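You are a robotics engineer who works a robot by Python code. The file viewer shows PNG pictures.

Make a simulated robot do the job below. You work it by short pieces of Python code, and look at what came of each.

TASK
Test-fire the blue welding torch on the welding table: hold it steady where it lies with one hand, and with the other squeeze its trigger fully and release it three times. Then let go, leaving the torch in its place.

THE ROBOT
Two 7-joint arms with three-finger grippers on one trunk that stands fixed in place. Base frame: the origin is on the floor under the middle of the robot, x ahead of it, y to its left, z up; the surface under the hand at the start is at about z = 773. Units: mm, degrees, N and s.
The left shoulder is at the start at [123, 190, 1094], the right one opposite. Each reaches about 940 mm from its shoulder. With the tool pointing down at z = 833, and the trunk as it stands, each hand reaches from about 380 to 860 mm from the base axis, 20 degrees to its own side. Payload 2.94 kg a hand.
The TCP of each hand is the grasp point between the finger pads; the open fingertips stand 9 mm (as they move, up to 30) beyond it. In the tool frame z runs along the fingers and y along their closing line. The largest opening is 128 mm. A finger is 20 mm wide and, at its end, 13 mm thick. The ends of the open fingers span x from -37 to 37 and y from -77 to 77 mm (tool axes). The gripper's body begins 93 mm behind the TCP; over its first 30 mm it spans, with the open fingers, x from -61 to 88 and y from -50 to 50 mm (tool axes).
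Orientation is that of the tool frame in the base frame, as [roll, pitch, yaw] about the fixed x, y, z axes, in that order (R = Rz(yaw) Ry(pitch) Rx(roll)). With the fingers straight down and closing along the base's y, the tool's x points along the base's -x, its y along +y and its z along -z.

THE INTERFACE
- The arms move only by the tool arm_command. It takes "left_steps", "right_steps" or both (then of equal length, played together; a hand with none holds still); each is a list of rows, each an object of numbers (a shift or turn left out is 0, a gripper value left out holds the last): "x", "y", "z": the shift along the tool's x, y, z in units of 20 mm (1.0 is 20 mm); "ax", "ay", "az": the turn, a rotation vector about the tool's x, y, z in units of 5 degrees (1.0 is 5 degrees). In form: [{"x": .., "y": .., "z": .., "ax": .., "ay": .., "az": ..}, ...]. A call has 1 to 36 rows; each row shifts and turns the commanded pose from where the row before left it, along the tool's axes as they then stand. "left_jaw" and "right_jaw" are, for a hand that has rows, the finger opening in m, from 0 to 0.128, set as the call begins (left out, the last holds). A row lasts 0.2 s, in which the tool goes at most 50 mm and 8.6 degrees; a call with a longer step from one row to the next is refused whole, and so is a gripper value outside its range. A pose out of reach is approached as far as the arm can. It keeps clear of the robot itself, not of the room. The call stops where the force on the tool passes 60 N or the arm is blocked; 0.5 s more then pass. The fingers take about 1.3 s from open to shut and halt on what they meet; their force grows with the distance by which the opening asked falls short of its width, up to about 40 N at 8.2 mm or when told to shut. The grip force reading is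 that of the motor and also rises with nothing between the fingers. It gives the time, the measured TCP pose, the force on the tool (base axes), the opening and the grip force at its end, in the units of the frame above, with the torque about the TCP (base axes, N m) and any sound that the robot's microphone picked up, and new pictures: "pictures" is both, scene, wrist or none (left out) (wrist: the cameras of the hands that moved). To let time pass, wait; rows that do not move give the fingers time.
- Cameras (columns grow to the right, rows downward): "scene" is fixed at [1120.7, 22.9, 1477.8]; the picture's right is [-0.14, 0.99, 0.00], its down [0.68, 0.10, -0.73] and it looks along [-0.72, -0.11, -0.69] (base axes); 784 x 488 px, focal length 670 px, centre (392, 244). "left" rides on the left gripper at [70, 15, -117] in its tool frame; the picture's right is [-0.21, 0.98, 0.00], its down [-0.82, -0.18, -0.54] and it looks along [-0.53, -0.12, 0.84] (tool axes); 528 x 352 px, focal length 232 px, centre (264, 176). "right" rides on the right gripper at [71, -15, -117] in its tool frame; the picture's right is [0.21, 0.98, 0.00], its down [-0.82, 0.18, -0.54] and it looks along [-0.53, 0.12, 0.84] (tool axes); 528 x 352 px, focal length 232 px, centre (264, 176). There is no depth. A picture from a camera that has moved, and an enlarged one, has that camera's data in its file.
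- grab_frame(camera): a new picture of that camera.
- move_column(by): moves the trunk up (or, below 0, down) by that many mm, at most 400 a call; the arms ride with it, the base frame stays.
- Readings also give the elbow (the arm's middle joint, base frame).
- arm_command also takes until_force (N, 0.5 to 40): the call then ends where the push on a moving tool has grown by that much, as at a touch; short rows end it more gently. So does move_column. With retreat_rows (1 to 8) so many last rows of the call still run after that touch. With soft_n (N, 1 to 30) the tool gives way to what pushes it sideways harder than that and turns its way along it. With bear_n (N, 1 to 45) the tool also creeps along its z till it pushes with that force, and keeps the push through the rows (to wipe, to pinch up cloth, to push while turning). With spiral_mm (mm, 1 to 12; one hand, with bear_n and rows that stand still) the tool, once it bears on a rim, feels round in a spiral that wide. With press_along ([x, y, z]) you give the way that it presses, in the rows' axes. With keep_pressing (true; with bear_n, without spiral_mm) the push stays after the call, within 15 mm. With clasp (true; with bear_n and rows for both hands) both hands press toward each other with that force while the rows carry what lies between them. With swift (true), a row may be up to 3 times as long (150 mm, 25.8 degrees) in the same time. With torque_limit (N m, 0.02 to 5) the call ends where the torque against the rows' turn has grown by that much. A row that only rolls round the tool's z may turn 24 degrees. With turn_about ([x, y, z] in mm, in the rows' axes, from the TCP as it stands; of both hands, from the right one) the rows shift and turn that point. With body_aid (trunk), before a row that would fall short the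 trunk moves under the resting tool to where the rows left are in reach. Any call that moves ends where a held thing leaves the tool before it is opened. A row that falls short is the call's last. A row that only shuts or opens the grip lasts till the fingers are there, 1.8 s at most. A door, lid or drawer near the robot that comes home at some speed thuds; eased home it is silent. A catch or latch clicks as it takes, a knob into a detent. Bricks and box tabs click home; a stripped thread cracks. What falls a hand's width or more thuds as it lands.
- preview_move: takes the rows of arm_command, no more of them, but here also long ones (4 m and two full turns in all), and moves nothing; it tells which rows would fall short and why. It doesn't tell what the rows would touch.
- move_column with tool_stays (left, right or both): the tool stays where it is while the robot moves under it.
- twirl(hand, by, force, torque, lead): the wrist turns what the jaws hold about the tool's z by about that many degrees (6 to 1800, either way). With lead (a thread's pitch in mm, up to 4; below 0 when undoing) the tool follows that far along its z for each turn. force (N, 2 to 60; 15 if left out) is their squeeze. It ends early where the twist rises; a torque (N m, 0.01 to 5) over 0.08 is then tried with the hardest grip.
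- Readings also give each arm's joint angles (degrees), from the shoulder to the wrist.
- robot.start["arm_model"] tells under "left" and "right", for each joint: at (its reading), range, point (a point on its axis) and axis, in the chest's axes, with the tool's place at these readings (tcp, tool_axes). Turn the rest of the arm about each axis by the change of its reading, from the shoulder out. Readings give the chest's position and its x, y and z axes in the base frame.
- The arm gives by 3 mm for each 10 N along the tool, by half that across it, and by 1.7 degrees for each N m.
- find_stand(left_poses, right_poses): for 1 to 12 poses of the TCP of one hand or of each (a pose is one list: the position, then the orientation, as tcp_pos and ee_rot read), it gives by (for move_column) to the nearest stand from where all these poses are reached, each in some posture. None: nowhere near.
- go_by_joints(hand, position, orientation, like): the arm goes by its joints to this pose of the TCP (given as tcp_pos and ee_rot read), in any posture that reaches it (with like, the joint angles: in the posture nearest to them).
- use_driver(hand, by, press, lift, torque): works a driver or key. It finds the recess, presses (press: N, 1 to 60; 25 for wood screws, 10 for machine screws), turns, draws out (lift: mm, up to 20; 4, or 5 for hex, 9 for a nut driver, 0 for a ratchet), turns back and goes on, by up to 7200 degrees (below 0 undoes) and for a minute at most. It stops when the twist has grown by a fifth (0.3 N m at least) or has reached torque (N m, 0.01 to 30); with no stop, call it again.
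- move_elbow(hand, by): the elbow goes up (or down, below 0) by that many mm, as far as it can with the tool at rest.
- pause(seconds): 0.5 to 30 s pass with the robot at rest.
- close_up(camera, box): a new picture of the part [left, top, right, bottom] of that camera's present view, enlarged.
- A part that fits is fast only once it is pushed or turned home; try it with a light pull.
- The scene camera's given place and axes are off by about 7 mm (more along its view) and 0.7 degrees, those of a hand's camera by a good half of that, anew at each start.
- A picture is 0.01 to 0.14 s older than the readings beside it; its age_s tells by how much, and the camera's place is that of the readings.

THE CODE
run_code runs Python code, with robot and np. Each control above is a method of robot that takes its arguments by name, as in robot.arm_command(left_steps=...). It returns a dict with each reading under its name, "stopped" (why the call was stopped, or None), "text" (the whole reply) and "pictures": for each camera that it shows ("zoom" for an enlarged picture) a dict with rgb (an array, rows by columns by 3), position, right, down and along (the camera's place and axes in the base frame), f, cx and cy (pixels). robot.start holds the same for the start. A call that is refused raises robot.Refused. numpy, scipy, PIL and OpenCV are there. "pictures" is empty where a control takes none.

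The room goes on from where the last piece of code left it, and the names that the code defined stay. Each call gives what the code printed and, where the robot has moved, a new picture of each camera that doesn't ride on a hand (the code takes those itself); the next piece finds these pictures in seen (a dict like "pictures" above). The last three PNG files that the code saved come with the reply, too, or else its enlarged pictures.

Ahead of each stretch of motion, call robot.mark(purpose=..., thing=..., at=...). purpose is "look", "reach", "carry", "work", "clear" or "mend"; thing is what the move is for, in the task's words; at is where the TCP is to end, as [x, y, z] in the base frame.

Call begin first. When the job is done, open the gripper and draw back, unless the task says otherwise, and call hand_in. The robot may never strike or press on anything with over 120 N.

Request:
begin()

```text
The code runs in /workdir/runs/start0.
time: 0.0
left_tcp_pos: [628.5, 200.0, 1034.5]
left_ee_rot: [179.9, 0.0, -180.0]
left_force: [0.1, -0.1, 0.1]
left_wrist_torque: [-0.02, 0.0, -0.02]
left_gripper_width: 128.1
left_finger_force: 0.0
left_joint angles: [113.2, 68.4, -46.0, 90.9, 93.9, -115.2, 50.2]
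left_elbow: [412.8, 412.0, 1123.1]
right_tcp_pos: [446.9, -286.9, 1057.0]
right_ee_rot: [179.8, 0.0, 179.7]
right_force: [-0.7, -0.4, 0.7]
right_wrist_torque: [0.03, -0.02, -0.01]
right_gripper_width: 128.1
right_finger_force: 0.1
right_joint angles: [86.5, 94.9, -14.6, 120.8, -65.3, 115.2, -122.2]
right_elbow: [265.2, -523.8, 1140.9]
trunk travel left (down, up): [-295.0, 252.0]
chest position: [73.7, 0.2, 1092.9]
chest axes: [[0.8212, -0.0002, -0.5707], [0.0002, 1.0, 0.0], [0.5707, -0.0001, 0.8212]]
at 0 s; pictures: scene
```

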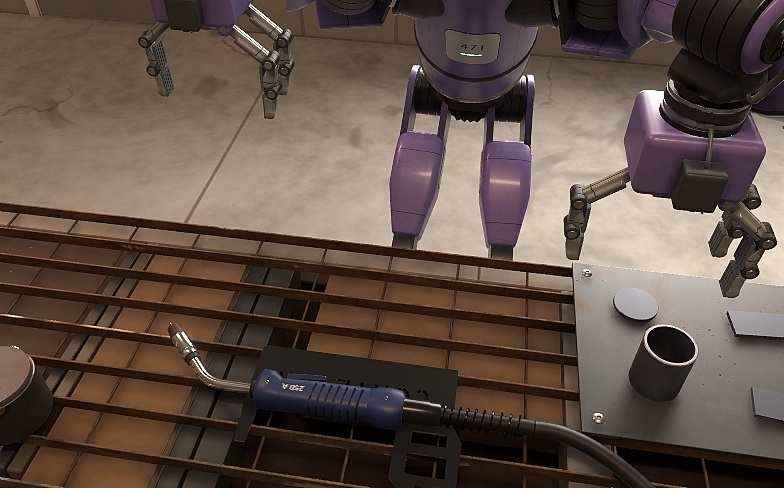

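```python
from PIL import Image
print(robot.start.keys())
print(robot.start['arm_model'])
def save(p,name):
    Image.fromarray(np.asarray(p['rgb']).astype(np.uint8)).save(name)
z=robot.close_up(camera='scene',box=[150,290,470,488])
save(z['pictures']['zoom'],'z1.png')
l=robot.grab_frame(camera='left'); r=robot.grab_frame(camera='right')
print(l['pictures'].keys())
save(l['pictures']['left'],'l.png'); save(r['pictures']['right'],'r.png')
for p in (z['pictures']['zoom'],l['pictures']['left'],r['pictures']['right']):
    print({k:v for k,v in p.items() if k!='rgb'})
```

```text
dict_keys(['stopped', 'text', 'time', 'left_tcp_pos', 'left_ee_rot', 'left_force', 'left_wrist_torque', 'left_gripper_width', 'left_finger_force', 'left_joint angles', 'left_elbow', 'right_tcp_pos', 'right_ee_rot', 'right_force', 'right_wrist_torque', 'right_gripper_width', 'right_finger_force', 'right_joint angles', 'right_elbow', 'trunk travel left (down, up)', 'chest position', 'chest axes', 'pictures', 'arm_model'])
{'left': {'at': [113.18, 68.43, -46.03, 90.95, 93.88, -115.17, 50.22], 'range': [[-66.0, 170.0], [-23.0, 147.0], [-147.0, 147.0], [2.0, 144.0], [-164.0, 164.0], [-115.0, 115.0], [-172.0, 172.0]], 'point': [[20.0, 125.6, 0.0], [39.8, 189.7, 28.7], [102.7, 263.1, 79.6], [256.9, 413.0, 219.8], [300.1, 358.9, 307.8], [353.3, 200.0, 463.1], [384.7, 200.0, 417.9]], 'axis': [[0.0, -0.9553, -0.2955], [-0.3936, -0.2717, 0.8782], [-0.5755, -0.6722, -0.4659], [0.781, -0.2826, -0.557], [-0.2331, 0.6954, -0.6798], [-0.6309, -0.6401, -0.4384], [-0.5706, 0.0, 0.8212]], 'slides': [False, False, False, False, False, False, False], 'tcp': [489.1, 200.0, 267.7], 'tool_axes': [[-0.8212, -0.0004, -0.5706], [-0.0004, 1.0, -0.0002], [0.5706, 0.0, -0.8212]]}, 'right': {'at': [86.53, 94.94, -14.61, 120.78,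 -65.33, 115.16, -122.16], 'range': [[-66.0, 170.0], [-23.0, 147.0], [-147.0, 147.0], [2.0, 144.0], [-164.0, 164.0], [-115.0, 115.0], [-172.0, 172.0]], 'point': [[20.0, -125.6, 0.0], [41.5, -192.6, 19.4], [64.6, -295.0, 49.5], [128.1, -523.4, 147.9], [155.2, -461.0, 236.9], [190.2, -286.2, 379.8], [221.6, -286.2, 334.6]], 'axis': [[0.0, -0.9553, 0.2955], [-0.0605, -0.295, -0.9536], [0.2117, -0.9374, 0.2765], [-0.9287, -0.1048, 0.3558], [0.1532, 0.7651, 0.6254], [-0.6945, 0.5336, -0.4826], [0.5711, 0.0009, -0.8209]], 'slides': [False, False, False, False, False, False, False], 'tcp': [326.1, -286.0, 184.4], 'tool_axes': [[-0.8209, 0.0016, -0.5711], [0.0008, 1.0, 0.0016], [0.5711, 0.0009, -0.8209]]}}
dict_keys(['left'])
{'position': array([1120.7,   22.9, 1477.8]), 'right': array([-0.1448,  0.9895,  0.    ]), 'down': array([ 0.678 ,  0.0993, -0.7283]), 'along': array([-0.7207, -0.1055, -0.6852]), 'f': 1642.4, 'cx': 592.9, 'cy': -109.8, 'age_s': 0.05}
{'position': array([ 556.7,  215.5, 1151.1]), 'right': array([ 2.149e-01,  9.766e-01, -2.000e-04]), 'down': array([ 0.8217, -0.1807,  0.5404]), 'along': array([ 0.5278, -0.1163, -0.8414]), 'f': 231.9, 'cx': 264.0, 'cy': 176.0, 'age_s': 0.052}
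{'position': array([ 377.7, -301.3, 1175.3]), 'right': array([-2.125e-01,  9.772e-01,  6.000e-04]), 'down': array([0.821 , 0.1782, 0.5424]), 'along': array([ 0.5299,  0.1158, -0.8401]), 'f': 231.9, 'cx': 264.0, 'cy': 176.0, 'age_s': 0.049}
at 0 s; pictures: z1.png, l.png, r.png
```

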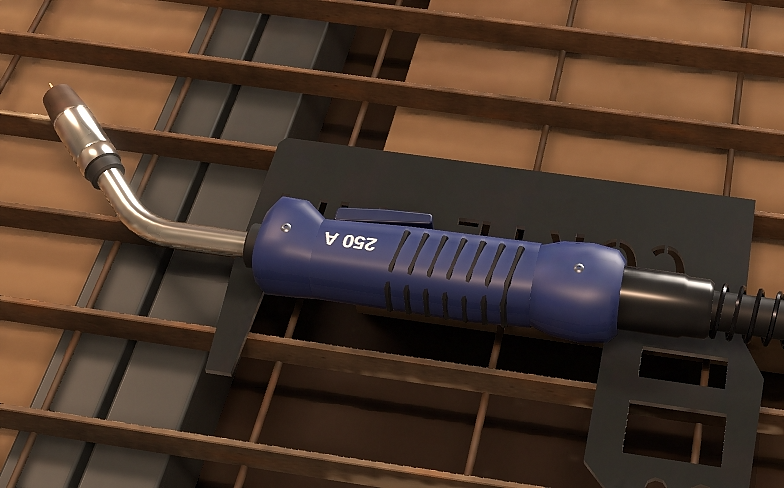

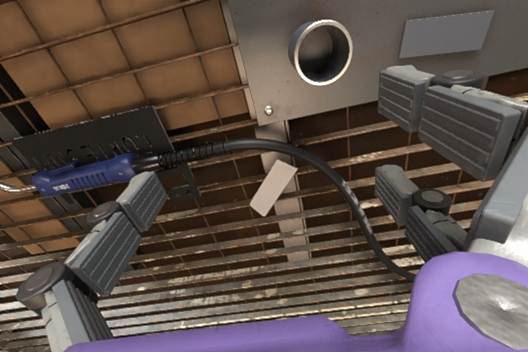

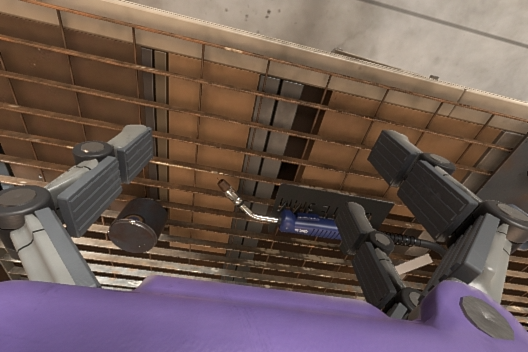

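```python
zs=robot.close_up(camera='scene',box=[240,350,380,437])['pictures']['zoom']; save(zs,'zs.png')
zl=robot.close_up(camera='left',box=[0,120,170,233])['pictures']['zoom']; save(zl,'zl.png')
zr=robot.close_up(camera='right',box=[205,160,355,260])['pictures']['zoom']; save(zr,'zr.png')
for p in (zs,zl,zr):
    print({k:v for k,v in p.items() if k!='rgb'},p['rgb'].shape)
```

```text
{'position': array([1120.7,   22.9, 1477.8]), 'right': array([-0.1448,  0.9895,  0.    ]), 'down': array([ 0.678 ,  0.0993, -0.7283]), 'along': array([-0.7207, -0.1055, -0.6852]), 'f': 3754.2, 'cx': 851.2, 'cy': -593.2, 'age_s': 0.05} (488, 784, 3)
{'position': array([ 556.7,  215.5, 1151.1]), 'right': array([ 2.149e-01,  9.766e-01, -2.000e-04]), 'down': array([ 0.8217, -0.1807,  0.5404]), 'along': array([ 0.5278, -0.1163, -0.8414]), 'f': 720.3, 'cx': 820.0, 'cy': 174.4, 'age_s': 0.052} (352, 528, 3)
{'position': array([ 377.7, -301.3, 1175.3]), 'right': array([-2.125e-01,  9.772e-01,  6.000e-04]), 'down': array([0.821 , 0.1782, 0.5424]), 'along': array([ 0.5299,  0.1158, -0.8401]), 'f': 816.3, 'cx': 207.7, 'cy': 56.3, 'age_s': 0.049} (352, 528, 3)
at 0 s; pictures: zs.png, zl.png, zr.png
```

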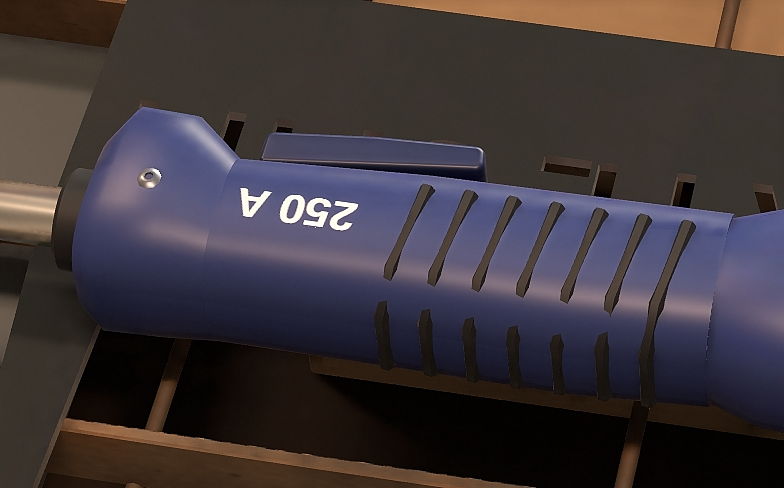

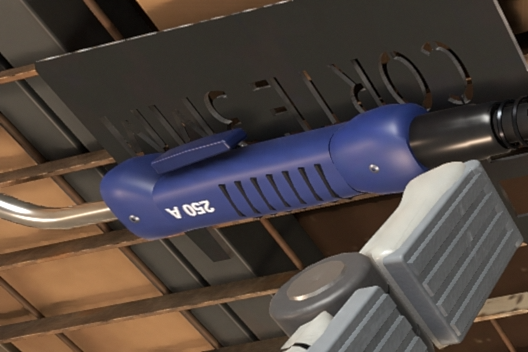

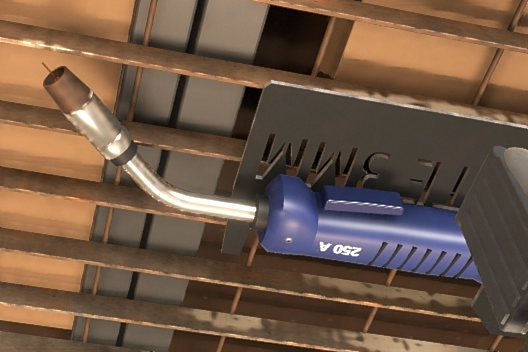

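```python
z1=z['pictures']['zoom']
np.set_printoptions(precision=1,suppress=True)
def ray(p,u,v):
    d=p['along']+p['right']*(u-p['cx'])/p['f']+p['down']*(v-p['cy'])/p['f']
    return np.array(p['position']),d/np.linalg.norm(d)
def tri(*obs):
    A=np.zeros((3,3));b=np.zeros(3);rs=[]
    for p,u,v in obs:
        o,d=ray(p,u,v);M=np.eye(3)-np.outer(d,d);A+=M;b+=M@o;rs.append((o,M))
    X=np.linalg.solve(A,b)
    return X,[round(float(np.linalg.norm(M@(X-o))),1) for o,M in rs]
def onz(p,u,v,zz):
    o,d=ray(p,u,v);return o+d*(zz-o[2])/d[2]
def proj(p,X):
    q=np.array(X)-p['position'];w=q@p['along']
    return np.array([p['cx']+p['f']*(q@p['right'])/w,p['cy']+p['f']*(q@p['down'])/w])
print('screw1',tri((zs,149,178),(zl,134,218),(zr,289,240)),tri((zl,134,218),(zr,289,240)))
print('screw2',tri((z1,579,267),(zl,374,168)))
print('wire',tri((z1,50,84),(zr,43,63)))
print('plate',tri((z1,287,138),(zl,37,62),(zr,272,82)),tri((zl,37,62),(zr,272,82)))
print('A apex',tri((zs,247,217),(zl,175,219),(zr,322,252)))
print('trig hinge top',tri((zs,270,135),(zl,153,165),(zr,325,200)))
print('trig end top',tri((zs,483,150),(zl,226,141),(zr,403,207)))
```

```text
screw1 (array([ 698.4, -183.9,  843.7]), [1.7, 1.6, 0.4]) (array([ 697.6, -184.7,  844.7]), [0.4, 0.4])
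screw2 (array([698.8, -46.1, 841.7]), [1.3, 1.3])
wire (array([ 619.6, -333.9,  825.9]), [0.9, 0.9])
plate (array([ 619.4, -211.4,  805.7]), [2.1, 1.6, 0.8]) (array([ 618.7, -212.4,  806.8]), [0.3, 0.3])
A apex (array([ 703.9, -162.7,  843.4]), [2.5, 2.3, 0.6])
trig hinge top (array([ 676.4, -166.8,  830.6]), [2.2, 1.5, 1.2])
trig end top (array([ 672.7, -121.7,  829.5]), [1.7, 1.3, 0.7])
at 0 s; pictures: none, as the robot has not moved
```

```python
zs2=robot.close_up(camera='scene',box=[335,360,475,447])['pictures']['zoom']; save(zs2,'zs2.png')
zg=robot.close_up(camera='scene',box=[440,80,784,310])['pictures']['zoom']; save(zg,'zg.png')
zg2=robot.close_up(camera='scene',box=[110,0,320,130])['pictures']['zoom']; save(zg2,'zg2.png')
```

```text
at 0 s; pictures: zs2.png, zg.png, zg2.png
```

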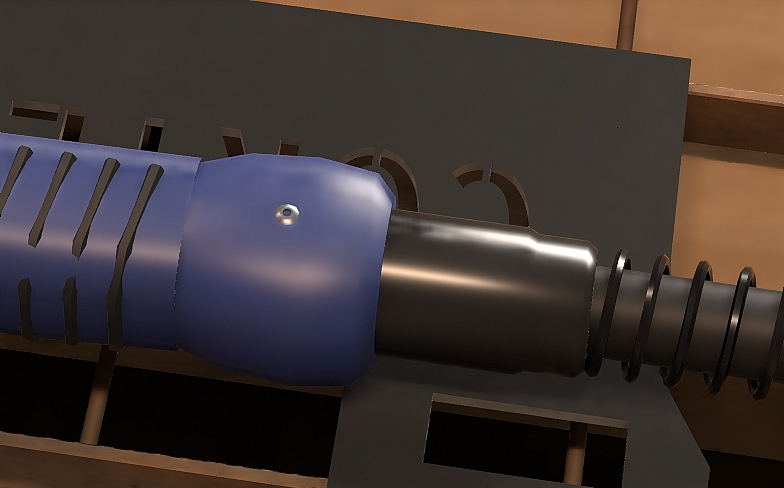

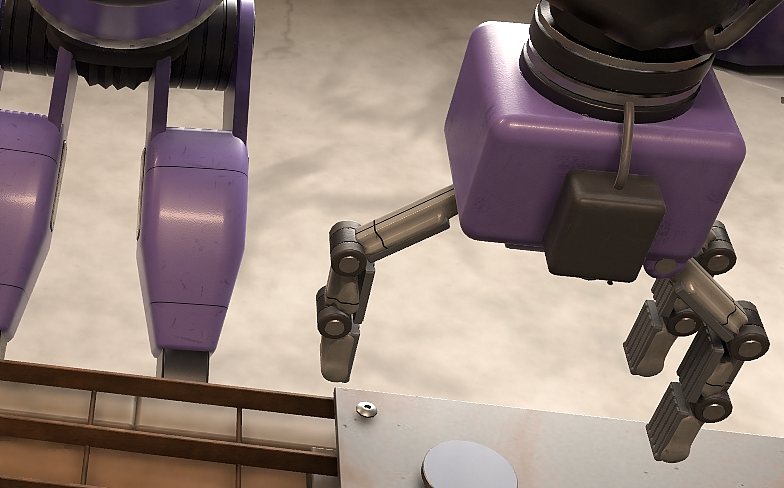

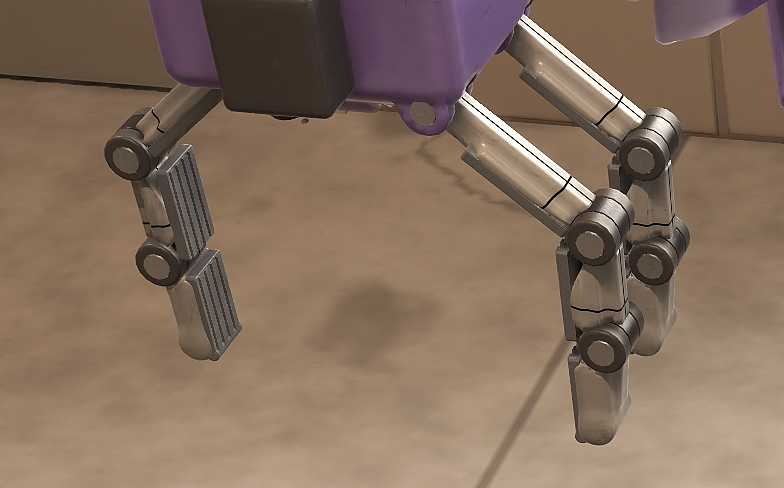

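```python
def cyl(p,top,bot,zc):
    # centre and radius from two silhouette points
    o,d1=ray(p,*top);o,d2=ray(p,*bot)
    d=(d1+d2);d/=np.linalg.norm(d);C=o+d*(zc-o[2])/d[2]
    n=np.cross(d1,[0,1,0]);n/=np.linalg.norm(n)
    return C,round(abs((C-o)@n),1)
for nm,p,t,b in [('front bulge',zs,(160,110),(120,332)),('handle front',zs,(237,158),(205,340)),('mid',zs,(480,183),(455,377)),('handle rear',zs2,(200,158),(175,348)),('bulge',zs2,(300,155),(280,383)),('bulge end',zs2,(375,171),(360,380)),('collar',zs2,(395,210),(378,352)),('collar2',zs2,(525,226),(515,371)),('collar end',zs2,(592,243),(585,377)),('spring',zs2,(705,261),(690,388))]:
    print(nm,*cyl(p,t,b,823))
for nm,p,t,b in [('handle rear',zl,(335,124),(358,194)),('bulge',zl,(385,105),(400,192)),('mid',zl,(262,141),(270,215)),('r mid',zr,(430,207),(420,273)),('r front bulge',zr,(290,175),(285,254))]:
    print(nm,*cyl(p,t,b,823))
print('slat',onz(z1,100,315,803),onz(z1,550,378,803))
print('slat',onz(z1,100,420,803))
print('plate far edge',onz(zs,310,353,806),onz(zs2,345,385,806))
print('plate',onz(zs2,690,58,806),onz(zs2,433,393,806),onz(zs2,628,420,806),onz(zs2,424,463,806))
L=l['pictures']['left'];Rr=r['pictures']['right']
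# finger tips in scene
print('left thumb tip',onz(zg,335,381,1025.5),'f1',onz(zg,660,458,1025.5),'f2',onz(zg,636,373,1025.5))
print('box corners', [onz(zg,u,v,1034.5+93) for u,v in [(462,238),(550,278),(640,282),(685,272)]])
zl2=robot.close_up(camera='left',box=[30,135,120,195])['pictures']['zoom']; save(zl2,'zl2.png')
zr2=robot.close_up(camera='right',box=[270,192,358,251])['pictures']['zoom']; save(zr2,'zr2.png')
```

```text
front bulge [ 696.3 -187.9  823. ] 22.7
handle front [ 700.6 -169.5  823. ] 18.4
mid [ 700.5 -117.7  823. ] 19.4
handle rear [699.9 -65.7 823. ] 18.9
bulge [700.5 -44.5 823. ] 22.4
bulge end [699.8 -28.8 823. ] 20.5
collar [700.6 -24.9 823. ] 14.0
collar2 [700.7   2.2 823. ] 14.1
collar end [701.4  16.  823. ] 13.0
spring [701.6  37.9 823. ] 12.4
handle rear [698.8 -74.8 823. ] 19.3
bulge [698.2 -47.4 823. ] 22.9
mid [ 700.2 -124.3  823. ] 19.8
r mid [700.5 -97.2 823. ] 19.7
r front bulge [ 697.8 -183.5  823. ] 22.7
slat [ 733.  -268.1  803. ] [734.8 -53.3 803. ]
slat [ 784.4 -248.8  803. ]
plate far edge [ 711.7 -149.6  806. ] [715.  -31.2 806. ]
plate [624.6  31.8 806. ] [714.3 -13.4 806. ] [714.7  26.  806. ] [730.1 -13.2 806. ]
left thumb tip [ 641.5  127.9 1025.5] f1 [ 669.1  263.5 1025.5] f2 [ 616.3  263.9 1025.5]
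box corners [array([ 661.1,  157.4, 1127.5]), array([ 681.1,  187.7, 1127.5]), array([ 678.6,  221. , 1127.5]), array([ 670. ,  239.1, 1127.5])]
at 0 s; pictures: zl2.png, zr2.png
```

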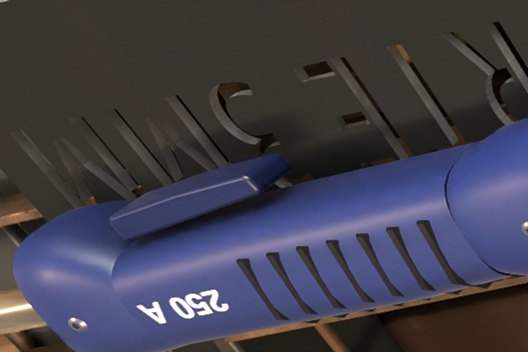

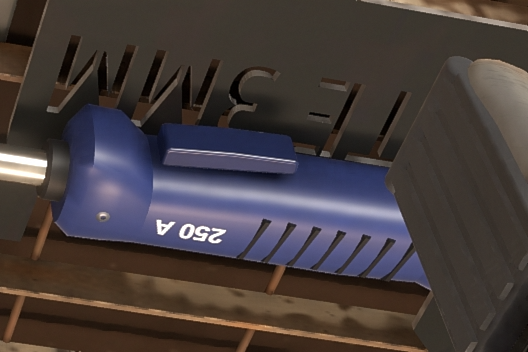

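```python
for nm,a,b,c in [('outer top hinge',(112,221),(166,149),(272,133)),('outer top free',(247,176),(297,159),(484,149)),('inner top hinge',(125,239),(163,165),(263,158)),('inner top free',(257,193),(296,173),(482,168))]:
    print(nm,tri((zl2,*a),(zr2,*b)),tri((zl2,*a),(zr2,*b),(zs,*c)))
print('outer bottom free',tri((zl2,277,153),(zr2,291,135)))
print('screw1',tri((zl2,77,324),(zr2,103,216)))
from scipy.spatial.transform import Rotation as Rot
def Rt(tilt):
    # tool y = base +x ; tilt>0: the wrist leans to +y
    zt=np.array([0,-np.sin(np.radians(tilt)),-np.cos(np.radians(tilt))]);yt=np.array([1.,0,0]);return np.c_[np.cross(yt,zt),yt,zt]
def eul(R): return Rot.from_matrix(R).as_euler('xyz',degrees=True)
def Rm(e): return Rot.from_euler('xyz',e,degrees=True).as_matrix()
def rows_from(poses):
    out=[]
    for (p0,R0),(p1,R1) in zip(poses[:-1],poses[1:]):
        d=R0.T@(p1-p0)/20; a=np.degrees(Rot.from_matrix(R0.T@R1).as_rotvec())/5
        out.append(dict(x=float(d[0]),y=float(d[1]),z=float(d[2]),ax=float(a[0]),ay=float(a[1]),az=float(a[2])))
    return out
def line(p0,R0,p1,R1,n,ease=True):
    p0=np.array(p0,float);p1=np.array(p1,float);rv=Rot.from_matrix(R0.T@R1).as_rotvec();o=[]
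    for i in range(n+1):
        s=i/n
        if ease: s=0.5*s+0.5*(3*s*s-2*s**3)
        o.append((p0+(p1-p0)*s,R0@Rot.from_rotvec(rv*s).as_matrix()))
    return o
S=robot.start
pl,Rl=np.array(S['left_tcp_pos']),Rm(S['left_ee_rot']);pr,Rrr=np.array(S['right_tcp_pos']),Rm(S['right_ee_rot'])
print(eul(Rt(25)),eul(Rt(-20)))
print(robot.preview_move(left_steps=rows_from(line(pl,Rl,[700,-40,840],Rt(25),20)))['text'])
print(robot.preview_move(right_steps=rows_from(line(pr,Rrr,[696,-140,840],Rt(-20),20)))['text'])
```

```text
outer top hinge (array([ 675.8, -167.9,  831.4]), [0.3, 0.3]) (array([ 676. , -166.4,  831. ]), [1.4, 1.2, 2.2])
outer top free (array([ 671.5, -123.1,  830.5]), [0.2, 0.2]) (array([ 672.2, -121.8,  829.6]), [1.7, 0.7, 2.0])
inner top hinge (array([ 681.5, -167.2,  832.7]), [0.0, 0.0]) (array([ 682.2, -166.2,  831.7]), [1.6, 0.7, 2.0])
inner top free (array([ 676.2, -122.1,  832.2]), [0.2, 0.2]) (array([ 677.3, -121. ,  830.9]), [2.0, 0.4, 2.2])
outer bottom free (array([ 671.2, -122.7,  818.6]), [0.1, 0.1])
screw1 (array([ 697.8, -184.9,  844.8]), [0.5, 0.5])
[180.  25.  90.] [180. -20.  90.]
every row is in reach
every row is in reach
at 0 s; pictures: scene
```

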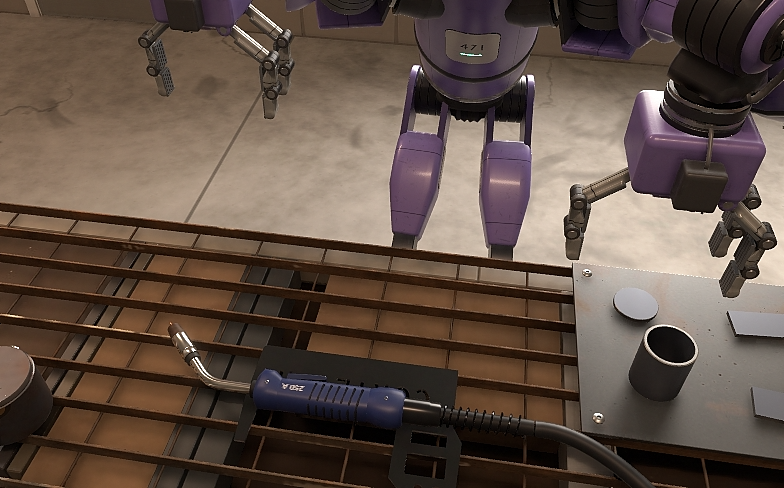

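```python
RL=Rt(18);RR=Rt(-22)
CL=np.array([700,-44,825.]);CR=np.array([696,-133,825.])
gl=CL-RL[:,2]*23; gr=CR-RR[:,2]*23
prel=gl-RL[:,2]*50; prer=gr-RR[:,2]*55
PL=line(pl,Rl,prel,RL,16);PR=line(pr,Rrr,prer,RR,16)
a=robot.preview_move(left_steps=rows_from(PL+[(gl,RL),(gl,RL)]),right_steps=rows_from(PR+[(prer,RR),(gr,RR)]))
print(a['text'],a.keys(),prel,prer,gl,gr)
print(max(np.linalg.norm([q['ax'],q['ay'],q['az']])*5 for q in rows_from(PR)),max(np.linalg.norm([q['ax'],q['ay'],q['az']])*5 for q in rows_from(PL)))
# clearance of the two hands' bounding boxes along the way
import itertools
from scipy.spatial import cKDTree
pts=np.array(list(itertools.product(np.linspace(-61,88,16),np.linspace(-50,50,9),np.linspace(-93,-180,10))))
def gap(A,B): return cKDTree(A[0]+pts@A[1].T).query(B[0]+pts@B[1].T)[0].min()
print([round(gap(A,B)) for A,B in zip(PL+[(gl,RL),(gl,RL)],PR+[(prer,RR),(gr,RR)])])
```

```text
every row is in reach dict_keys(['stopped', 'text', 'every row is in reach', 'pictures']) [700.  -21.4 894.4] [ 696.  -162.2  897.3] [700.  -36.9 846.9] [ 696.  -141.6  846.3]
7.146342364774499 7.119694064751694
[389, 386, 380, 369, 350, 324, 290, 250, 208, 170, 138, 114, 100, 94, 86, 76, 67, 66, 31]
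at 0 s; pictures: scene
```

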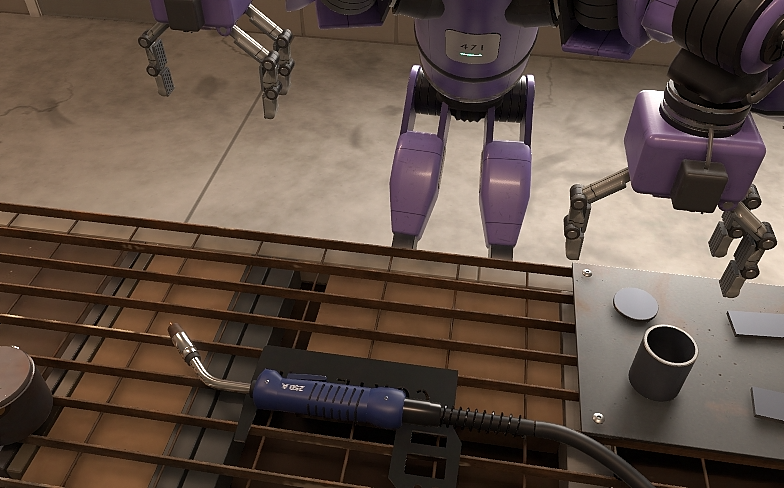

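```python
robot.mark(purpose='reach',thing='blue welding torch',at=[float(v) for v in prel])
S=robot.arm_command(left_steps=rows_from(PL),right_steps=rows_from(PR),left_jaw=0.066,right_jaw=0.066,pictures='both')
print(S['text'])
L1=S['pictures']['left'];R1=S['pictures']['right']
save(L1,'l.png');save(R1,'r.png')
zs3=robot.close_up(camera='scene',box=[190,260,510,460])['pictures']['zoom']; save(zs3,'zs3.png')
```

```text
time: 3.7
left_tcp_pos: [699.7, -21.1, 892.2]
left_ee_rot: [-180.0, 18.0, 90.0]
left_force: [0.5, -0.2, 0.5]
left_wrist_torque: [-0.01, -0.01, -0.04]
left_gripper_width: 66.5
left_finger_force: 0.0
left_joint angles: [110.4, 45.5, -56.4, 75.2, 90.9, -87.1, -37.2]
left_elbow: [471.3, 293.8, 1060.4]
right_tcp_pos: [696.4, -160.7, 897.9]
right_ee_rot: [-179.8, -21.9, 90.2]
right_force: [0.2, 0.1, 0.7]
right_wrist_torque: [0.06, 0.01, 0.04]
right_gripper_width: 66.5
right_finger_force: 0.1
right_joint angles: [92.2, 57.8, -31.0, 78.9, -91.9, 98.6, -53.0]
right_elbow: [411.3, -394.4, 1006.6]
left joints allow a turn about the tool's z of: [130.0, -210.0]
right joints allow a turn about the tool's z of: [220.0, -110.0]
trunk travel left (down, up): [-295.0, 252.0]
chest position: [73.7, 0.1, 1093.1]
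chest axes: [[0.8213, 0.0001, -0.5706], [0.0, 1.0, 0.0001], [0.5706, -0.0001, 0.8213]]
at 4 s; pictures: scene, l.png, r.png, zs3.png
```

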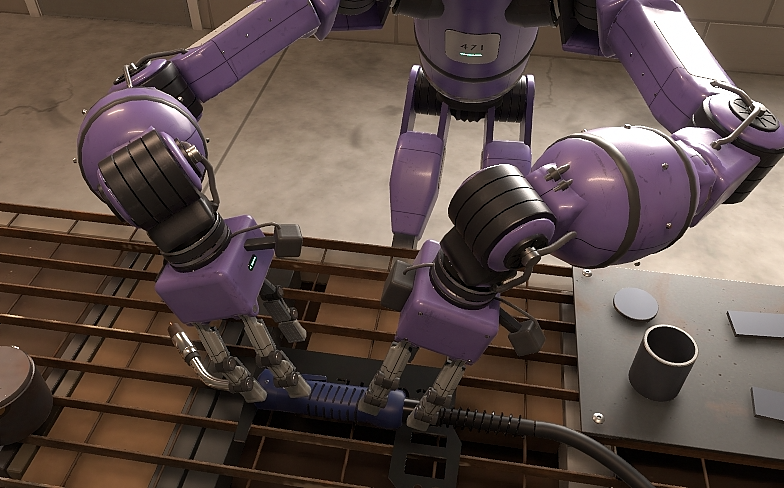

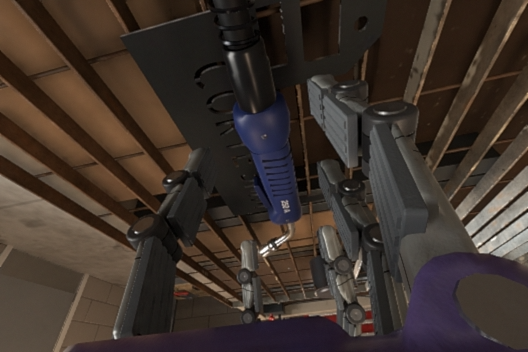

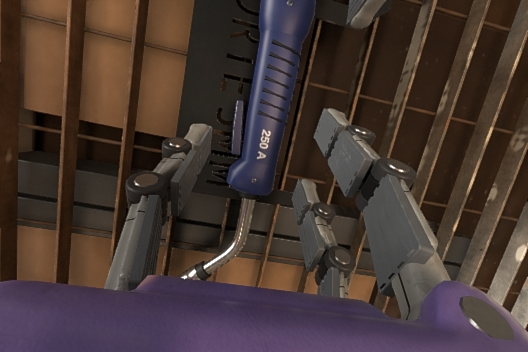

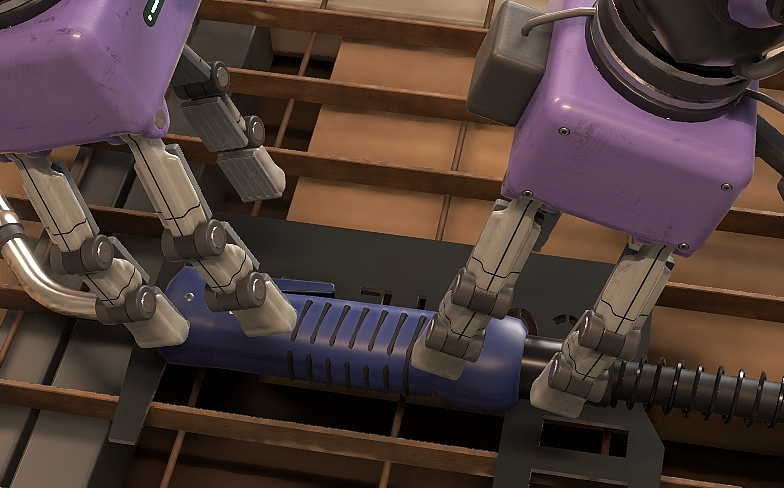

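```python
zl3=robot.close_up(camera='left',box=[160,60,370,200])['pictures']['zoom']; save(zl3,'zl3.png')
zr3=robot.close_up(camera='right',box=[170,85,350,205])['pictures']['zoom']; save(zr3,'zr3.png')
def pose(S,h): return np.array(S[h+'_tcp_pos']),Rm(S[h+'_ee_rot'])
import cv2
def overlay(p,pts,name,sc=2):
    im=cv2.resize(np.asarray(p['rgb']).astype(np.uint8),None,fx=sc,fy=sc,interpolation=cv2.INTER_CUBIC)
    im=(255*(im/255.)**0.75).astype(np.uint8)
    for X,c in pts:
        u,v=proj(p,X)*sc; cv2.circle(im,(int(u),int(v)),2,c,-1)
    Image.fromarray(im).save(name)
def tips(S,h,zs=(20,25,30)):
    p,R=pose(S,h);w=S[h+'_gripper_width']/2;o=[]
    for zz,c in zip(zs,[(255,0,0),(0,255,0),(0,255,255)]):
        for x,y in [(-10,-w),(10,-w),(17,w),(37,w),(-17,w),(-37,w)]:
            o.append((p+R@np.array([x,y,zz]),c))
    return o
feat=[(np.array(X),(255,255,0)) for X in [(697.8,-184.9,844.8),(698.8,-46.1,841.7),(675.8,-167.9,831.4),(671.5,-123.1,830.5)]]
overlay(zl3,tips(S,'left')+feat,'zl3.png');overlay(zr3,tips(S,'right')+feat,'zr3.png');overlay(zs3,tips(S,'right')+tips(S,'left')+feat,'zs3.png')
```

```text
at 4 s; pictures: zl3.png, zr3.png, zs3.png
```

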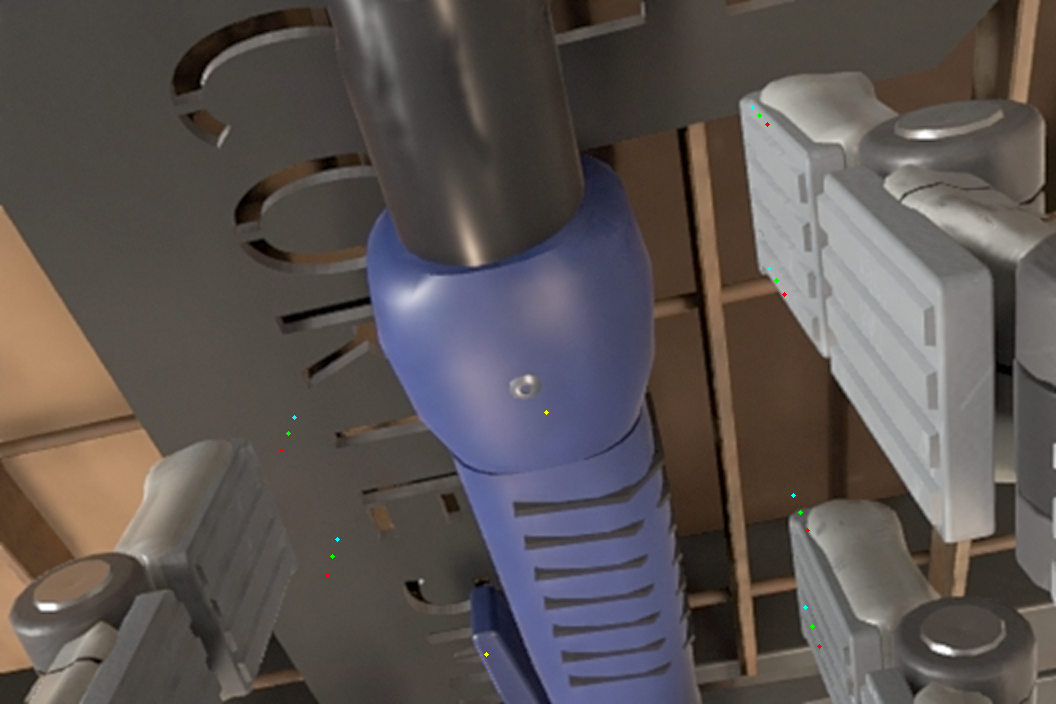

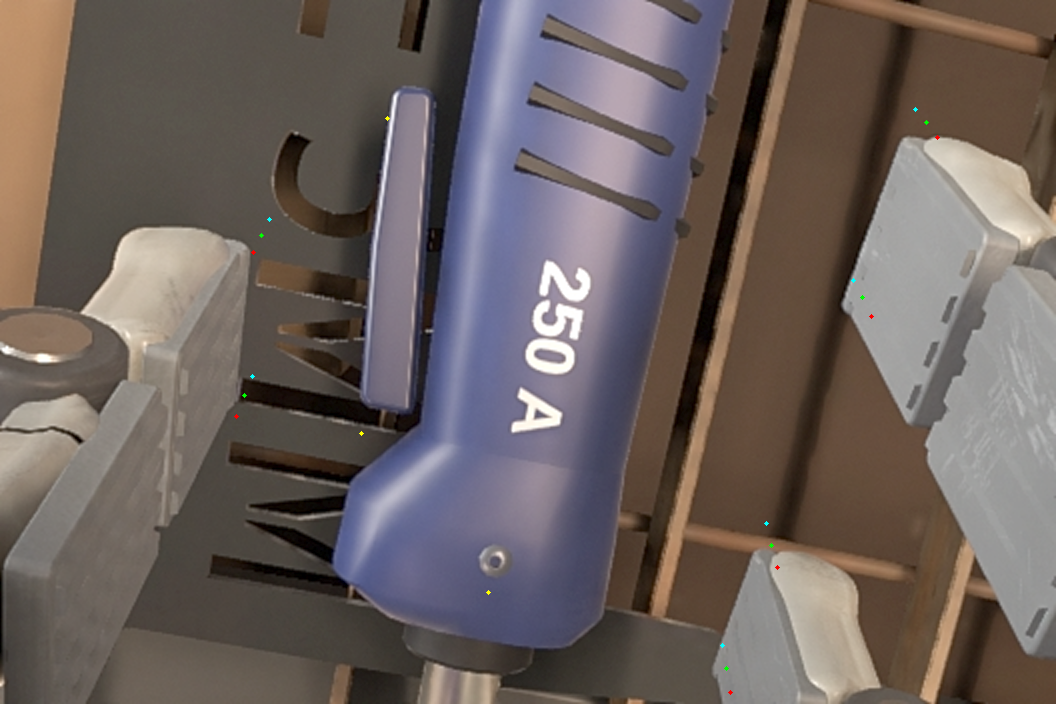

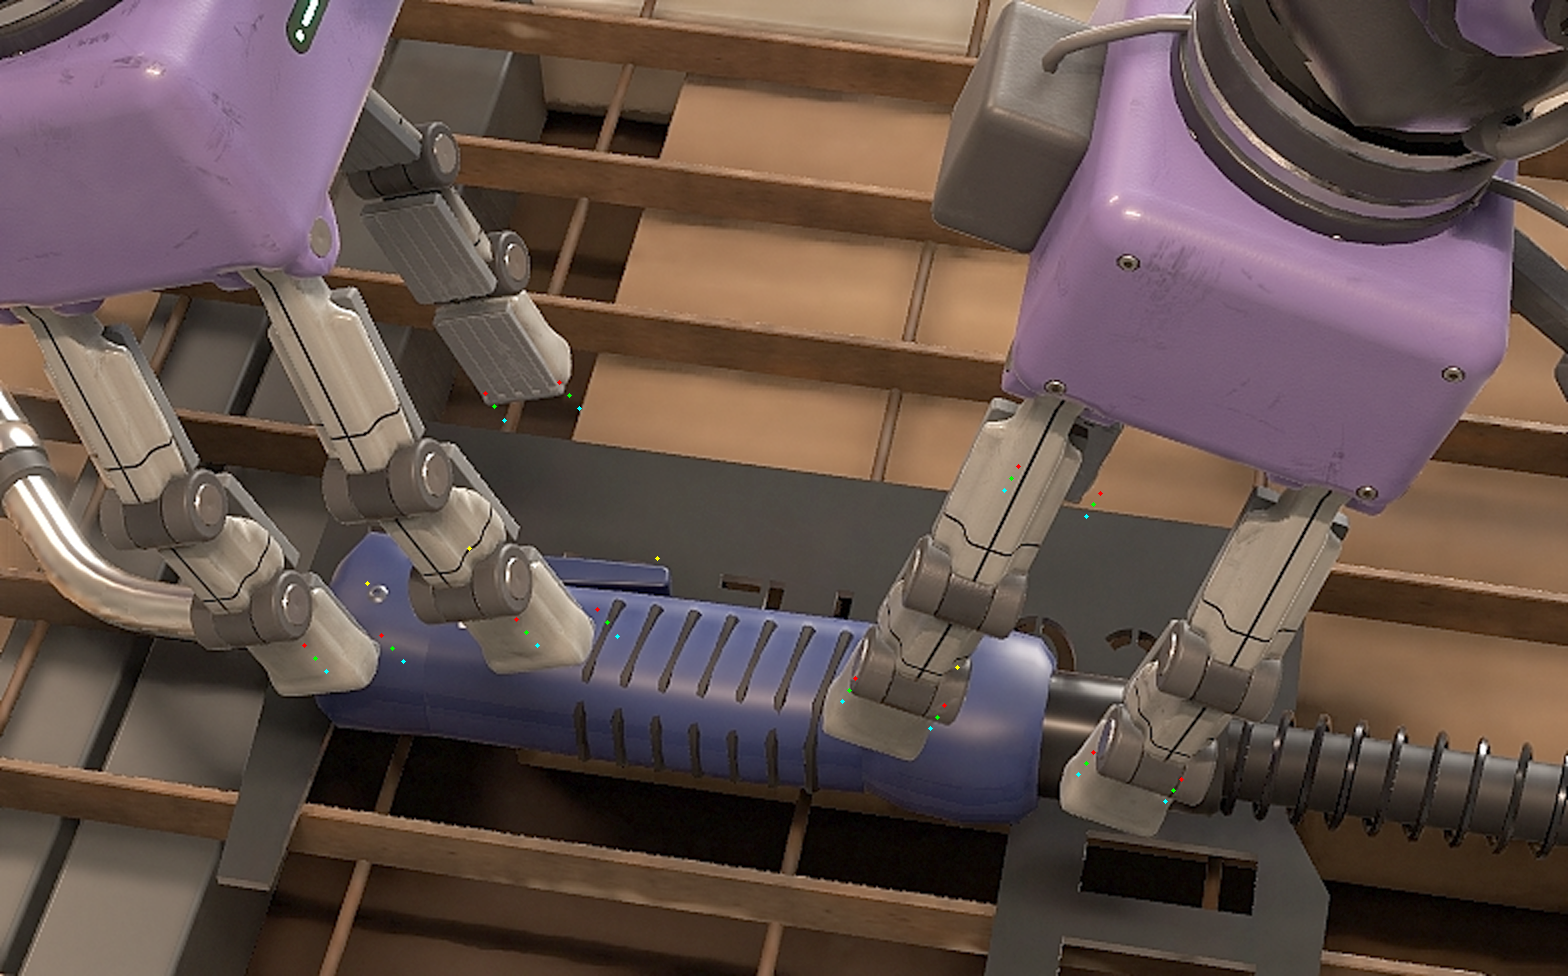

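```python
from scipy.optimize import least_squares
S0=robot.start;S1=S
def h(u,v): return (u/2,v/2)
obs=[('s',zs,'s1',(149,178)),('l',zl2,'s1',(77,324)),('r',zr2,'s1',(103,216)),('r',zr3,'s1',h(495,561)),
('s',zs2,'s2',(287,214)),('l',zl,'s2',(374,168)),('l',zl3,'s2',h(525,387)),
('s',z1,'w',(50,84)),('r',zr,'w',(43,63)),
('s',z1,'p',(287,138)),('l',zl,'p',(37,62)),('r',zr,'p',(272,82)),
('s',zs2,'p2',(690,58)),('l',L1,'p2',(121,37)),('l',L,'p2',(153,105)),
('l',zl2,'th',(112,221)),('r',zr2,'th',(166,149)),('s',zs,'th',(272,133)),('r',zr3,'th',h(363,404)),
('l',zl2,'tf',(247,176)),('r',zr2,'tf',(297,159)),('s',zs,'tf',(484,149)),('r',zr3,'tf',h(395,91)),('l',zl3,'tf',h(474,634))]
fobs=[('l',zl3,S1,'left',x,s,h(*uv)) for x,s,uv in [(10,-1,(250,442)),(-10,-1,(297,566)),(37,1,(741,97)),(17,1,(759,272)),(-17,1,(790,514)),(-37,1,(803,628))]]
fobs+=[('r',zr3,S1,'right',x,s,h(*uv)) for x,s,uv in [(10,-1,(250,243)),(-10,-1,(240,402)),(37,1,(905,137)),(17,1,(842,305)),(-17,1,(756,549)),(-37,1,(713,673))]]
fobs+=[('s',zs3,S1,'right',-10,-1,h(484,405)),('s',zs3,S1,'right',10,-1,h(563,394)),('s',zg2,S0,'right',-10,-1,(219,358)),('s',zg2,S0,'right',10,-1,(242,328)),
('s',zg,S0,'left',-37,1,(655,460)),('s',zg,S0,'left',-17,1,(646,428)),('s',zg,S0,'left',17,1,(632,373)),('s',zg,S0,'left',37,1,(623,345)),
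('l',L,S0,'left',37,1,(379,71)),('l',L,S0,'left',17,1,(378,112)),('l',L,S0,'left',-17,1,(375,167)),('l',zl,S0,'left',10,-1,(480,161)),
('r',Rr,S0,'right',37,1,(384,130)),('r',Rr,S0,'right',17,1,(368,158)),('r',Rr,S0,'right',10,-1,(151,128)),('r',zr2,S0,'right',-17,1,(452,57)),('r',zr2,S0,'right',-37,1,(386,178))]
names=['s1','s2','w','p','p2','th','tf']
X0=np.array([(698,-184,844),(699,-46,842),(620,-334,826),(619,-211,806),(624,32,806),(676,-167,831),(671.5,-122,830.5)],float)
def corr(p,e):
    B=np.c_[p['right'],p['down'],p['along']];B2=B@Rot.from_rotvec(np.radians(e[3:])).as_matrix()
    q=dict(p);q['position']=np.array(p['position'])+B@e[:3];q['right'],q['down'],q['along']=B2.T;return q
def res(x):
    E=dict(zip('slr',x[:18].reshape(3,6)));zt=x[18];X=dict(zip(names,x[19:].reshape(-1,3)));o=[]
    for c,p,n,uv in obs:
        q=corr(p,E[c]);d=np.linalg.norm(X[n]-q['position']);o+=list((proj(q,X[n])-uv)/p['f']*d/(0.4+d*0.0012 if c!='s' else 0.5))
    for c,p,St,hd,xx,s,uv in fobs:
        pp,R=pose(St,hd);P=pp+R@np.array([xx,s*St[hd+'_gripper_width']/2,9 if St is S0 else zt])
        q=corr(p,E[c]);d=np.linalg.norm(P-q['position']);o+=list((proj(q,P)-uv)/p['f']*d/(0.8 if c!='s' else 1.0))
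    for c in 'slr':
        k=1 if c=='s' else .6;o+=list(E[c][:3]/(5*k))+list(E[c][3:]/(.5*k))
    return np.array(o)
sol=least_squares(res,np.r_[np.zeros(18),25,X0.ravel()],loss='soft_l1')
E=dict(zip('slr',sol.x[:18].reshape(3,6)));print(E,sol.x[18]);XX=dict(zip(names,sol.x[19:].reshape(-1,3)));print(XX);print(res(sol.x))
```

```text
{'s': array([ 0.9,  0.9, -0.9,  0. , -0. , -0.8]), 'l': array([ 2.7, -0.7,  8.2,  0.2, -0.1,  0.1]), 'r': array([ 0.3, -2. ,  0.6, -0.1,  0.5,  0.1])} 26.539174984601843
{'s1': array([ 699.7, -179.9,  840. ]), 's2': array([698.8, -42.3, 839.1]), 'w': array([ 621.3, -331.5,  821.1]), 'p': array([ 620.6, -207.8,  801.5]), 'p2': array([618.6,  34.5, 799.3]), 'th': array([ 676.9, -162. ,  827.6]), 'tf': array([ 673. , -117.3,  826.9])}
[ 0.3 -0.3  0.5  0.2 -0.1 -0.1 -0.1  0.6 -0.  -0.2 -0.6  0.2  0.2 -0.9
  0.   0.  -0.   0.  -0.1 -0.3  0.4  0.2  0.  -0.2 -0.4  0.  -0.1 -1.2
 -2.5  0.3 -0.3 -0.3  0.9  0.1 -0.5  0.3  0.1 -0.2  0.2  0.1  0.1  0.3
 -0.   0.1 -0.7  0.1  0.2 -0.1  1.4 -2.   1.8 -1.2  1.3 -0.5  1.5 -0.6
  0.8 -0.4  0.8  0.5 -0.2  0.1 -1.2  0.1  0.7 -0.6  0.7  0.1  0.2  0.3
  0.  -0.1  1.3 -0.9  0.2 -0.6 -0.7  1.3 -0.2  0.9  0.4  0.3  0.3 -0.3
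  0.   0.7  0.5 -0.  -3.3  4.3 -3.7  3.9 -3.   3.9 -1.3  1.5 -0.4 -0.3
 -0.4  1.2  2.4 -1.1 -0.3 -0.3 -0.2 -0.1  0.2  0.2 -0.2  0.1 -0.  -1.7
  0.9 -0.2  2.7  0.6 -0.3  0.2  0.1 -0.7  0.2 -0.5  1.5  0.2]
at 4 s; pictures: none, as the robot has not moved
```

```python
def fit(fo,free=True):
    def res(x):
        E=dict(zip('slr',x[:18].reshape(3,6)));zt,z0,dw,dw0,dx=x[18:23];X=dict(zip(names,x[23:].reshape(-1,3)));o=[]
        for c,p,n,uv in obs:
            q=corr(p,E[c]);d=np.linalg.norm(X[n]-q['position']);o+=list((proj(q,X[n])-uv)/p['f']*d/(0.4+d*0.0012 if c!='s' else 0.5))
        for c,p,St,hd,xx,s,uv in fo:
            cx=0 if abs(xx)==10 else 27*np.sign(xx)
            pp,R=pose(St,hd);P=pp+R@np.array([xx+dx*np.sign(xx-cx),s*(St[hd+'_gripper_width']/2+(dw0 if St is S0 else dw)),z0 if St is S0 else zt])
            q=corr(p,E[c]);d=np.linalg.norm(P-q['position']);o+=list((proj(q,P)-uv)/p['f']*d/(0.8 if c!='s' else 1.0))
        for c in 'slr':
            k=1 if c=='s' else .6;o+=list(E[c][:3]/(5*k))+list(E[c][3:]/(.5*k))
        o+=[(zt-26)/5,(z0-8.5)/1.5,dw/2,dw0/2,dx/1,(X['p'][2]-X['p2'][2])/.5]
        return np.array(o)
    sol=least_squares(res,np.r_[np.zeros(18),25,9,0,0,0,X0.ravel()])
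    E=dict(zip('slr',sol.x[:18].reshape(3,6)));XX=dict(zip(names,sol.x[23:].reshape(-1,3)))
    print(E,sol.x[18:23],round(sol.cost,1));print(XX);return E,XX,res(sol.x)
fit([]);fit([f for f in fobs if f[2] is S1 or f[0]=='s']);E,XX,rs=fit(fobs);print(rs)
```

```text
{'s': array([ 0. , -2.2, -6.6, -0. ,  0.1, -0.9]), 'l': array([ 1.5, -0.7,  4.4,  0.1,  0.2,  0.1]), 'r': array([ 0.8, -0.8, -2.4, -0. ,  0.3, -0. ])} [26.   8.5 -0.  -0.   0. ] 8.3
{'s1': array([ 699.7, -180.2,  840.9]), 's2': array([698.7, -41.7, 840.2]), 'w': array([ 621.2, -332.5,  822.2]), 'p': array([ 620.2, -208.2,  801.7]), 'p2': array([618.5,  36.2, 801.4]), 'th': array([ 676.6, -162.3,  828.5]), 'tf': array([ 672.8, -117.3,  827.9])}
{'s': array([ 0.5, -2.4, -3.1, -0.1, -0. , -0.8]), 'l': array([ 3. , -0.7,  5.6,  0. , -0. ,  0.1]), 'r': array([ 0.7, -0.5, -2.3,  0. ,  0.3,  0. ])} [25.1  6.6  0.1 -0.1 -0.1] 17.5
{'s1': array([ 699.7, -180.3,  841.1]), 's2': array([699.1, -42.2, 840.3]), 'w': array([ 621.2, -332.2,  821.9]), 'p': array([ 620.3, -208.4,  801.6]), 'p2': array([619.2,  35.4, 801.2]), 'th': array([ 676.8, -162.4,  828.5]), 'tf': array([ 673. , -117.5,  827.9])}
{'s': array([-2.4, -1.1, -5.5,  0.1,  0.2, -0.8]), 'l': array([ 2.8,  1.5,  6.5,  0.2, -0.2,  0.3]), 'r': array([ 1.1,  0.5, -2.5,  0.1,  0.2,  0. ])} [22.5  6.2 -0.6  1.  -0.1] 52.2
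{'s1': array([ 699.6, -181. ,  841.9]), 's2': array([698.8, -42.9, 841.2]), 'w': array([ 621. , -332.6,  823.3]), 'p': array([ 620. , -208.8,  802.9]), 'p2': array([619.1,  34.9, 802.7]), 'th': array([ 676.7, -163.1,  829.4]), 'tf': array([ 672.7, -118.2,  828.8])}
[ 0.2 -0.3  0.6  0.5 -0.4 -0.1 -0.4  0.3 -0.1 -0.6 -0.6 -0.1  0.7 -1.
 -0.  -0.   0.1 -0.  -0.2 -0.1  0.6  0.  -0.  -0.7  0.4 -0.3  0.1 -1.1
 -2.2  0.9 -0.2 -0.2  0.7  0.  -0.7  0.2 -0.  -0.5  0.1 -0.   0.2  0.4
 -0.1 -0.1 -0.8  0.   0.8 -0.4  1.8 -2.1  2.2 -1.5  0.8 -1.3  1.1 -1.4
  0.7 -0.4  0.8  0.4  0.3  0.8 -0.7  0.6 -0.3 -0.3 -0.1  0.2 -0.6  0.8
 -0.7  0.3  0.5 -1.4 -0.8 -1.1 -0.6  1.7 -0.4  1.5  0.7  0.2  0.6 -0.1
  0.2  0.8  0.7  0.4 -1.4  2.4 -1.8  1.9 -1.   2.5 -2.7  1.3  0.  -0.2
  0.4  0.9  1.2 -1.5  0.5 -0.3  0.8 -0.4 -0.5 -0.2 -1.1  0.1  0.4 -1.7
  0.9  0.5  2.2  0.6 -0.6  0.9  0.4  0.2 -0.8  0.3  0.8  0.1 -0.7 -1.5
 -0.3  0.5 -0.1  0.5]
at 4 s; pictures: none, as the robot has not moved
```

```python
E,XX,rs=fit([f for f in fobs if f[2] is S1 or f[0]=='s'])
cl=corr(zl3,E['l']);cr=corr(zr3,E['r']);cs=corr(zs2,E['s'])
for uv in [(335,40),(385,205),(368,260),(380,340),(420,420),(455,458),(500,585),(553,30),(582,170),(610,165),(635,215),(652,280),(653,350),(645,400),(655,450),(690,650)]:
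    print(uv,onz(cl,*h(*uv),822))
print()
for uv in [(478,10),(447,200),(422,428),(350,480),(335,565),(730,10),(690,190),(628,455),(603,610),(393,90),(433,92),(362,404)]:
    print(uv,onz(cr,*h(*uv),822 if uv not in [(393,90),(433,92),(362,404)] else 828))
for nm,p,t,b in [('handle rear',cs,(200,158),(175,348)),('b',cs,(250,153),(228,371)),('bulge',cs,(300,155),(280,383)),('b',cs,(335,160),(320,385)),('bulge end',cs,(375,171),(360,380)),('collar',cs,(395,210),(378,352))]:
    print(nm,*cyl(p,t,b,822))
c1=corr(R1,E['r']);print('slat',onz(c1,372,45,799),onz(c1,377,47,799),onz(c1,352,110,799))
```

```text
{'s': array([ 0.5, -2.4, -3.1, -0.1, -0. , -0.8]), 'l': array([ 3. , -0.7,  5.6,  0. , -0. ,  0.1]), 'r': array([ 0.7, -0.5, -2.3,  0. ,  0.3,  0. ])} [25.1  6.6  0.1 -0.1 -0.1] 17.5
{'s1': array([ 699.7, -180.3,  841.1]), 's2': array([699.1, -42.2, 840.3]), 'w': array([ 621.2, -332.2,  821.9]), 'p': array([ 620.3, -208.4,  801.6]), 'p2': array([619.2,  35.4, 801.2]), 'th': array([ 676.8, -162.4,  828.5]), 'tf': array([ 673. , -117.5,  827.9])}
(335, 40) [685.   8. 822.]
(385, 205) [684.1 -17.5 822. ]
(368, 260) [678.7 -26.1 822. ]
(380, 340) [675.9 -41.6 822. ]
(420, 420) [677.4 -60.7 822. ]
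(455, 458) [681.1 -71.5 822. ]
(500, 585) [ 681.1 -110.2  822. ]
(553, 30) [713.7   2.4 822. ]
(582, 170) [714.1 -19.  822. ]
(610, 165) [718.3 -19.3 822. ]
(635, 215) [720.8 -28.6 822. ]
(652, 280) [721.9 -41.3 822. ]
(653, 350) [720.4 -55.7 822. ]
(645, 400) [717.6 -66.7 822. ]
(655, 450) [717.9 -79.6 822. ]
(690, 650) [ 718.2 -145.8  822. ]

(478, 10) [ 682.6 -102.8  822. ]
(447, 200) [ 683.3 -130.6  822. ]
(422, 428) [ 686.  -165.4  822. ]
(350, 480) [ 676.5 -175.6  822. ]
(335, 565) [ 676.6 -189.5  822. ]
(730, 10) [719.5 -94.6 822. ]
(690, 190) [ 719.4 -121.4  822. ]
(628, 455) [ 718.8 -163.3  822. ]
(603, 610) [ 720.2 -188.9  822. ]
(393, 90) [ 672.8 -117.2  828. ]
(433, 92) [ 678.4 -116.3  828. ]
(362, 404) [ 676.4 -162.8  828. ]
handle rear [699.2 -62.7 822. ] 19.0
b [699.6 -51.9 822. ] 21.6
bulge [699.5 -41.4 822. ] 22.6
b [699.1 -33.8 822. ] 22.2
bulge end [698.5 -25.7 822. ] 20.6
collar [699.2 -21.7 822. ] 14.1
slat [789.2 -35.8 799. ] [794.6 -36.3 799. ] [786.5 -98.6 799. ]
at 4 s; pictures: none, as the robot has not moved
```

```python
print(L1['position'],zl3['position'],R1['position'],zr3['position'])
CL=np.array([699.2,-42.5,822.]);gl=CL-RL[:,2]*24
robot.mark(purpose='reach',thing='blue welding torch',at=[float(v) for v in gl])
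S=robot.arm_command(left_steps=rows_from(line(prel,RL,gl,RL,8)),until_force=6,pictures='wrist')
print(S['text'],gl)
zl4=robot.close_up(camera='left',box=[140,40,400,213])['pictures']['zoom']; overlay(zl4,[],'zl4.png')
zs4=robot.close_up(camera='scene',box=[300,350,480,462])['pictures']['zoom']; save(zs4,'zs4.png')
```

```text
[711.9  82.  983. ] [711.9  82.  983. ] [ 682.6 -140.9 1032.5] [ 682.6 -140.9 1032.5]
time: 6.3
left_tcp_pos: [699.0, -34.9, 845.3]
left_ee_rot: [179.9, 18.0, 90.1]
left_force: [0.4, -0.4, 0.5]
left_wrist_torque: [0.02, 0.04, 0.03]
left_gripper_width: 66.5
left_finger_force: 0.1
left_joint angles: [107.0, 42.9, -57.5, 74.2, 87.8, -83.4, -37.5]
left_elbow: [470.3, 285.2, 1033.9]
right_tcp_pos: [696.0, -160.7, 898.2]
right_ee_rot: [-179.9, -21.8, 90.1]
right_force: [0.0, -0.5, -0.8]
right_wrist_torque: [-0.02, 0.03, -0.03]
right_gripper_width: 66.5
right_finger_force: 0.1
right_joint angles: [92.2, 57.9, -31.0, 79.0, -91.9, 98.6, -52.8]
right_elbow: [412.5, -397.6, 1007.0]
left joints allow a turn about the tool's z of: [130.0, -210.0]
trunk travel left (down, up): [-295.0, 252.0]
chest position: [73.6, 0.3, 1093.1]
chest axes: [[0.8213, -0.0001, -0.5705], [0.0, 1.0, -0.0001], [0.5705, 0.0001, 0.8213]] [699.2 -35.1 844.8]
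at 6 s; pictures: scene, zl4.png, zs4.png
```

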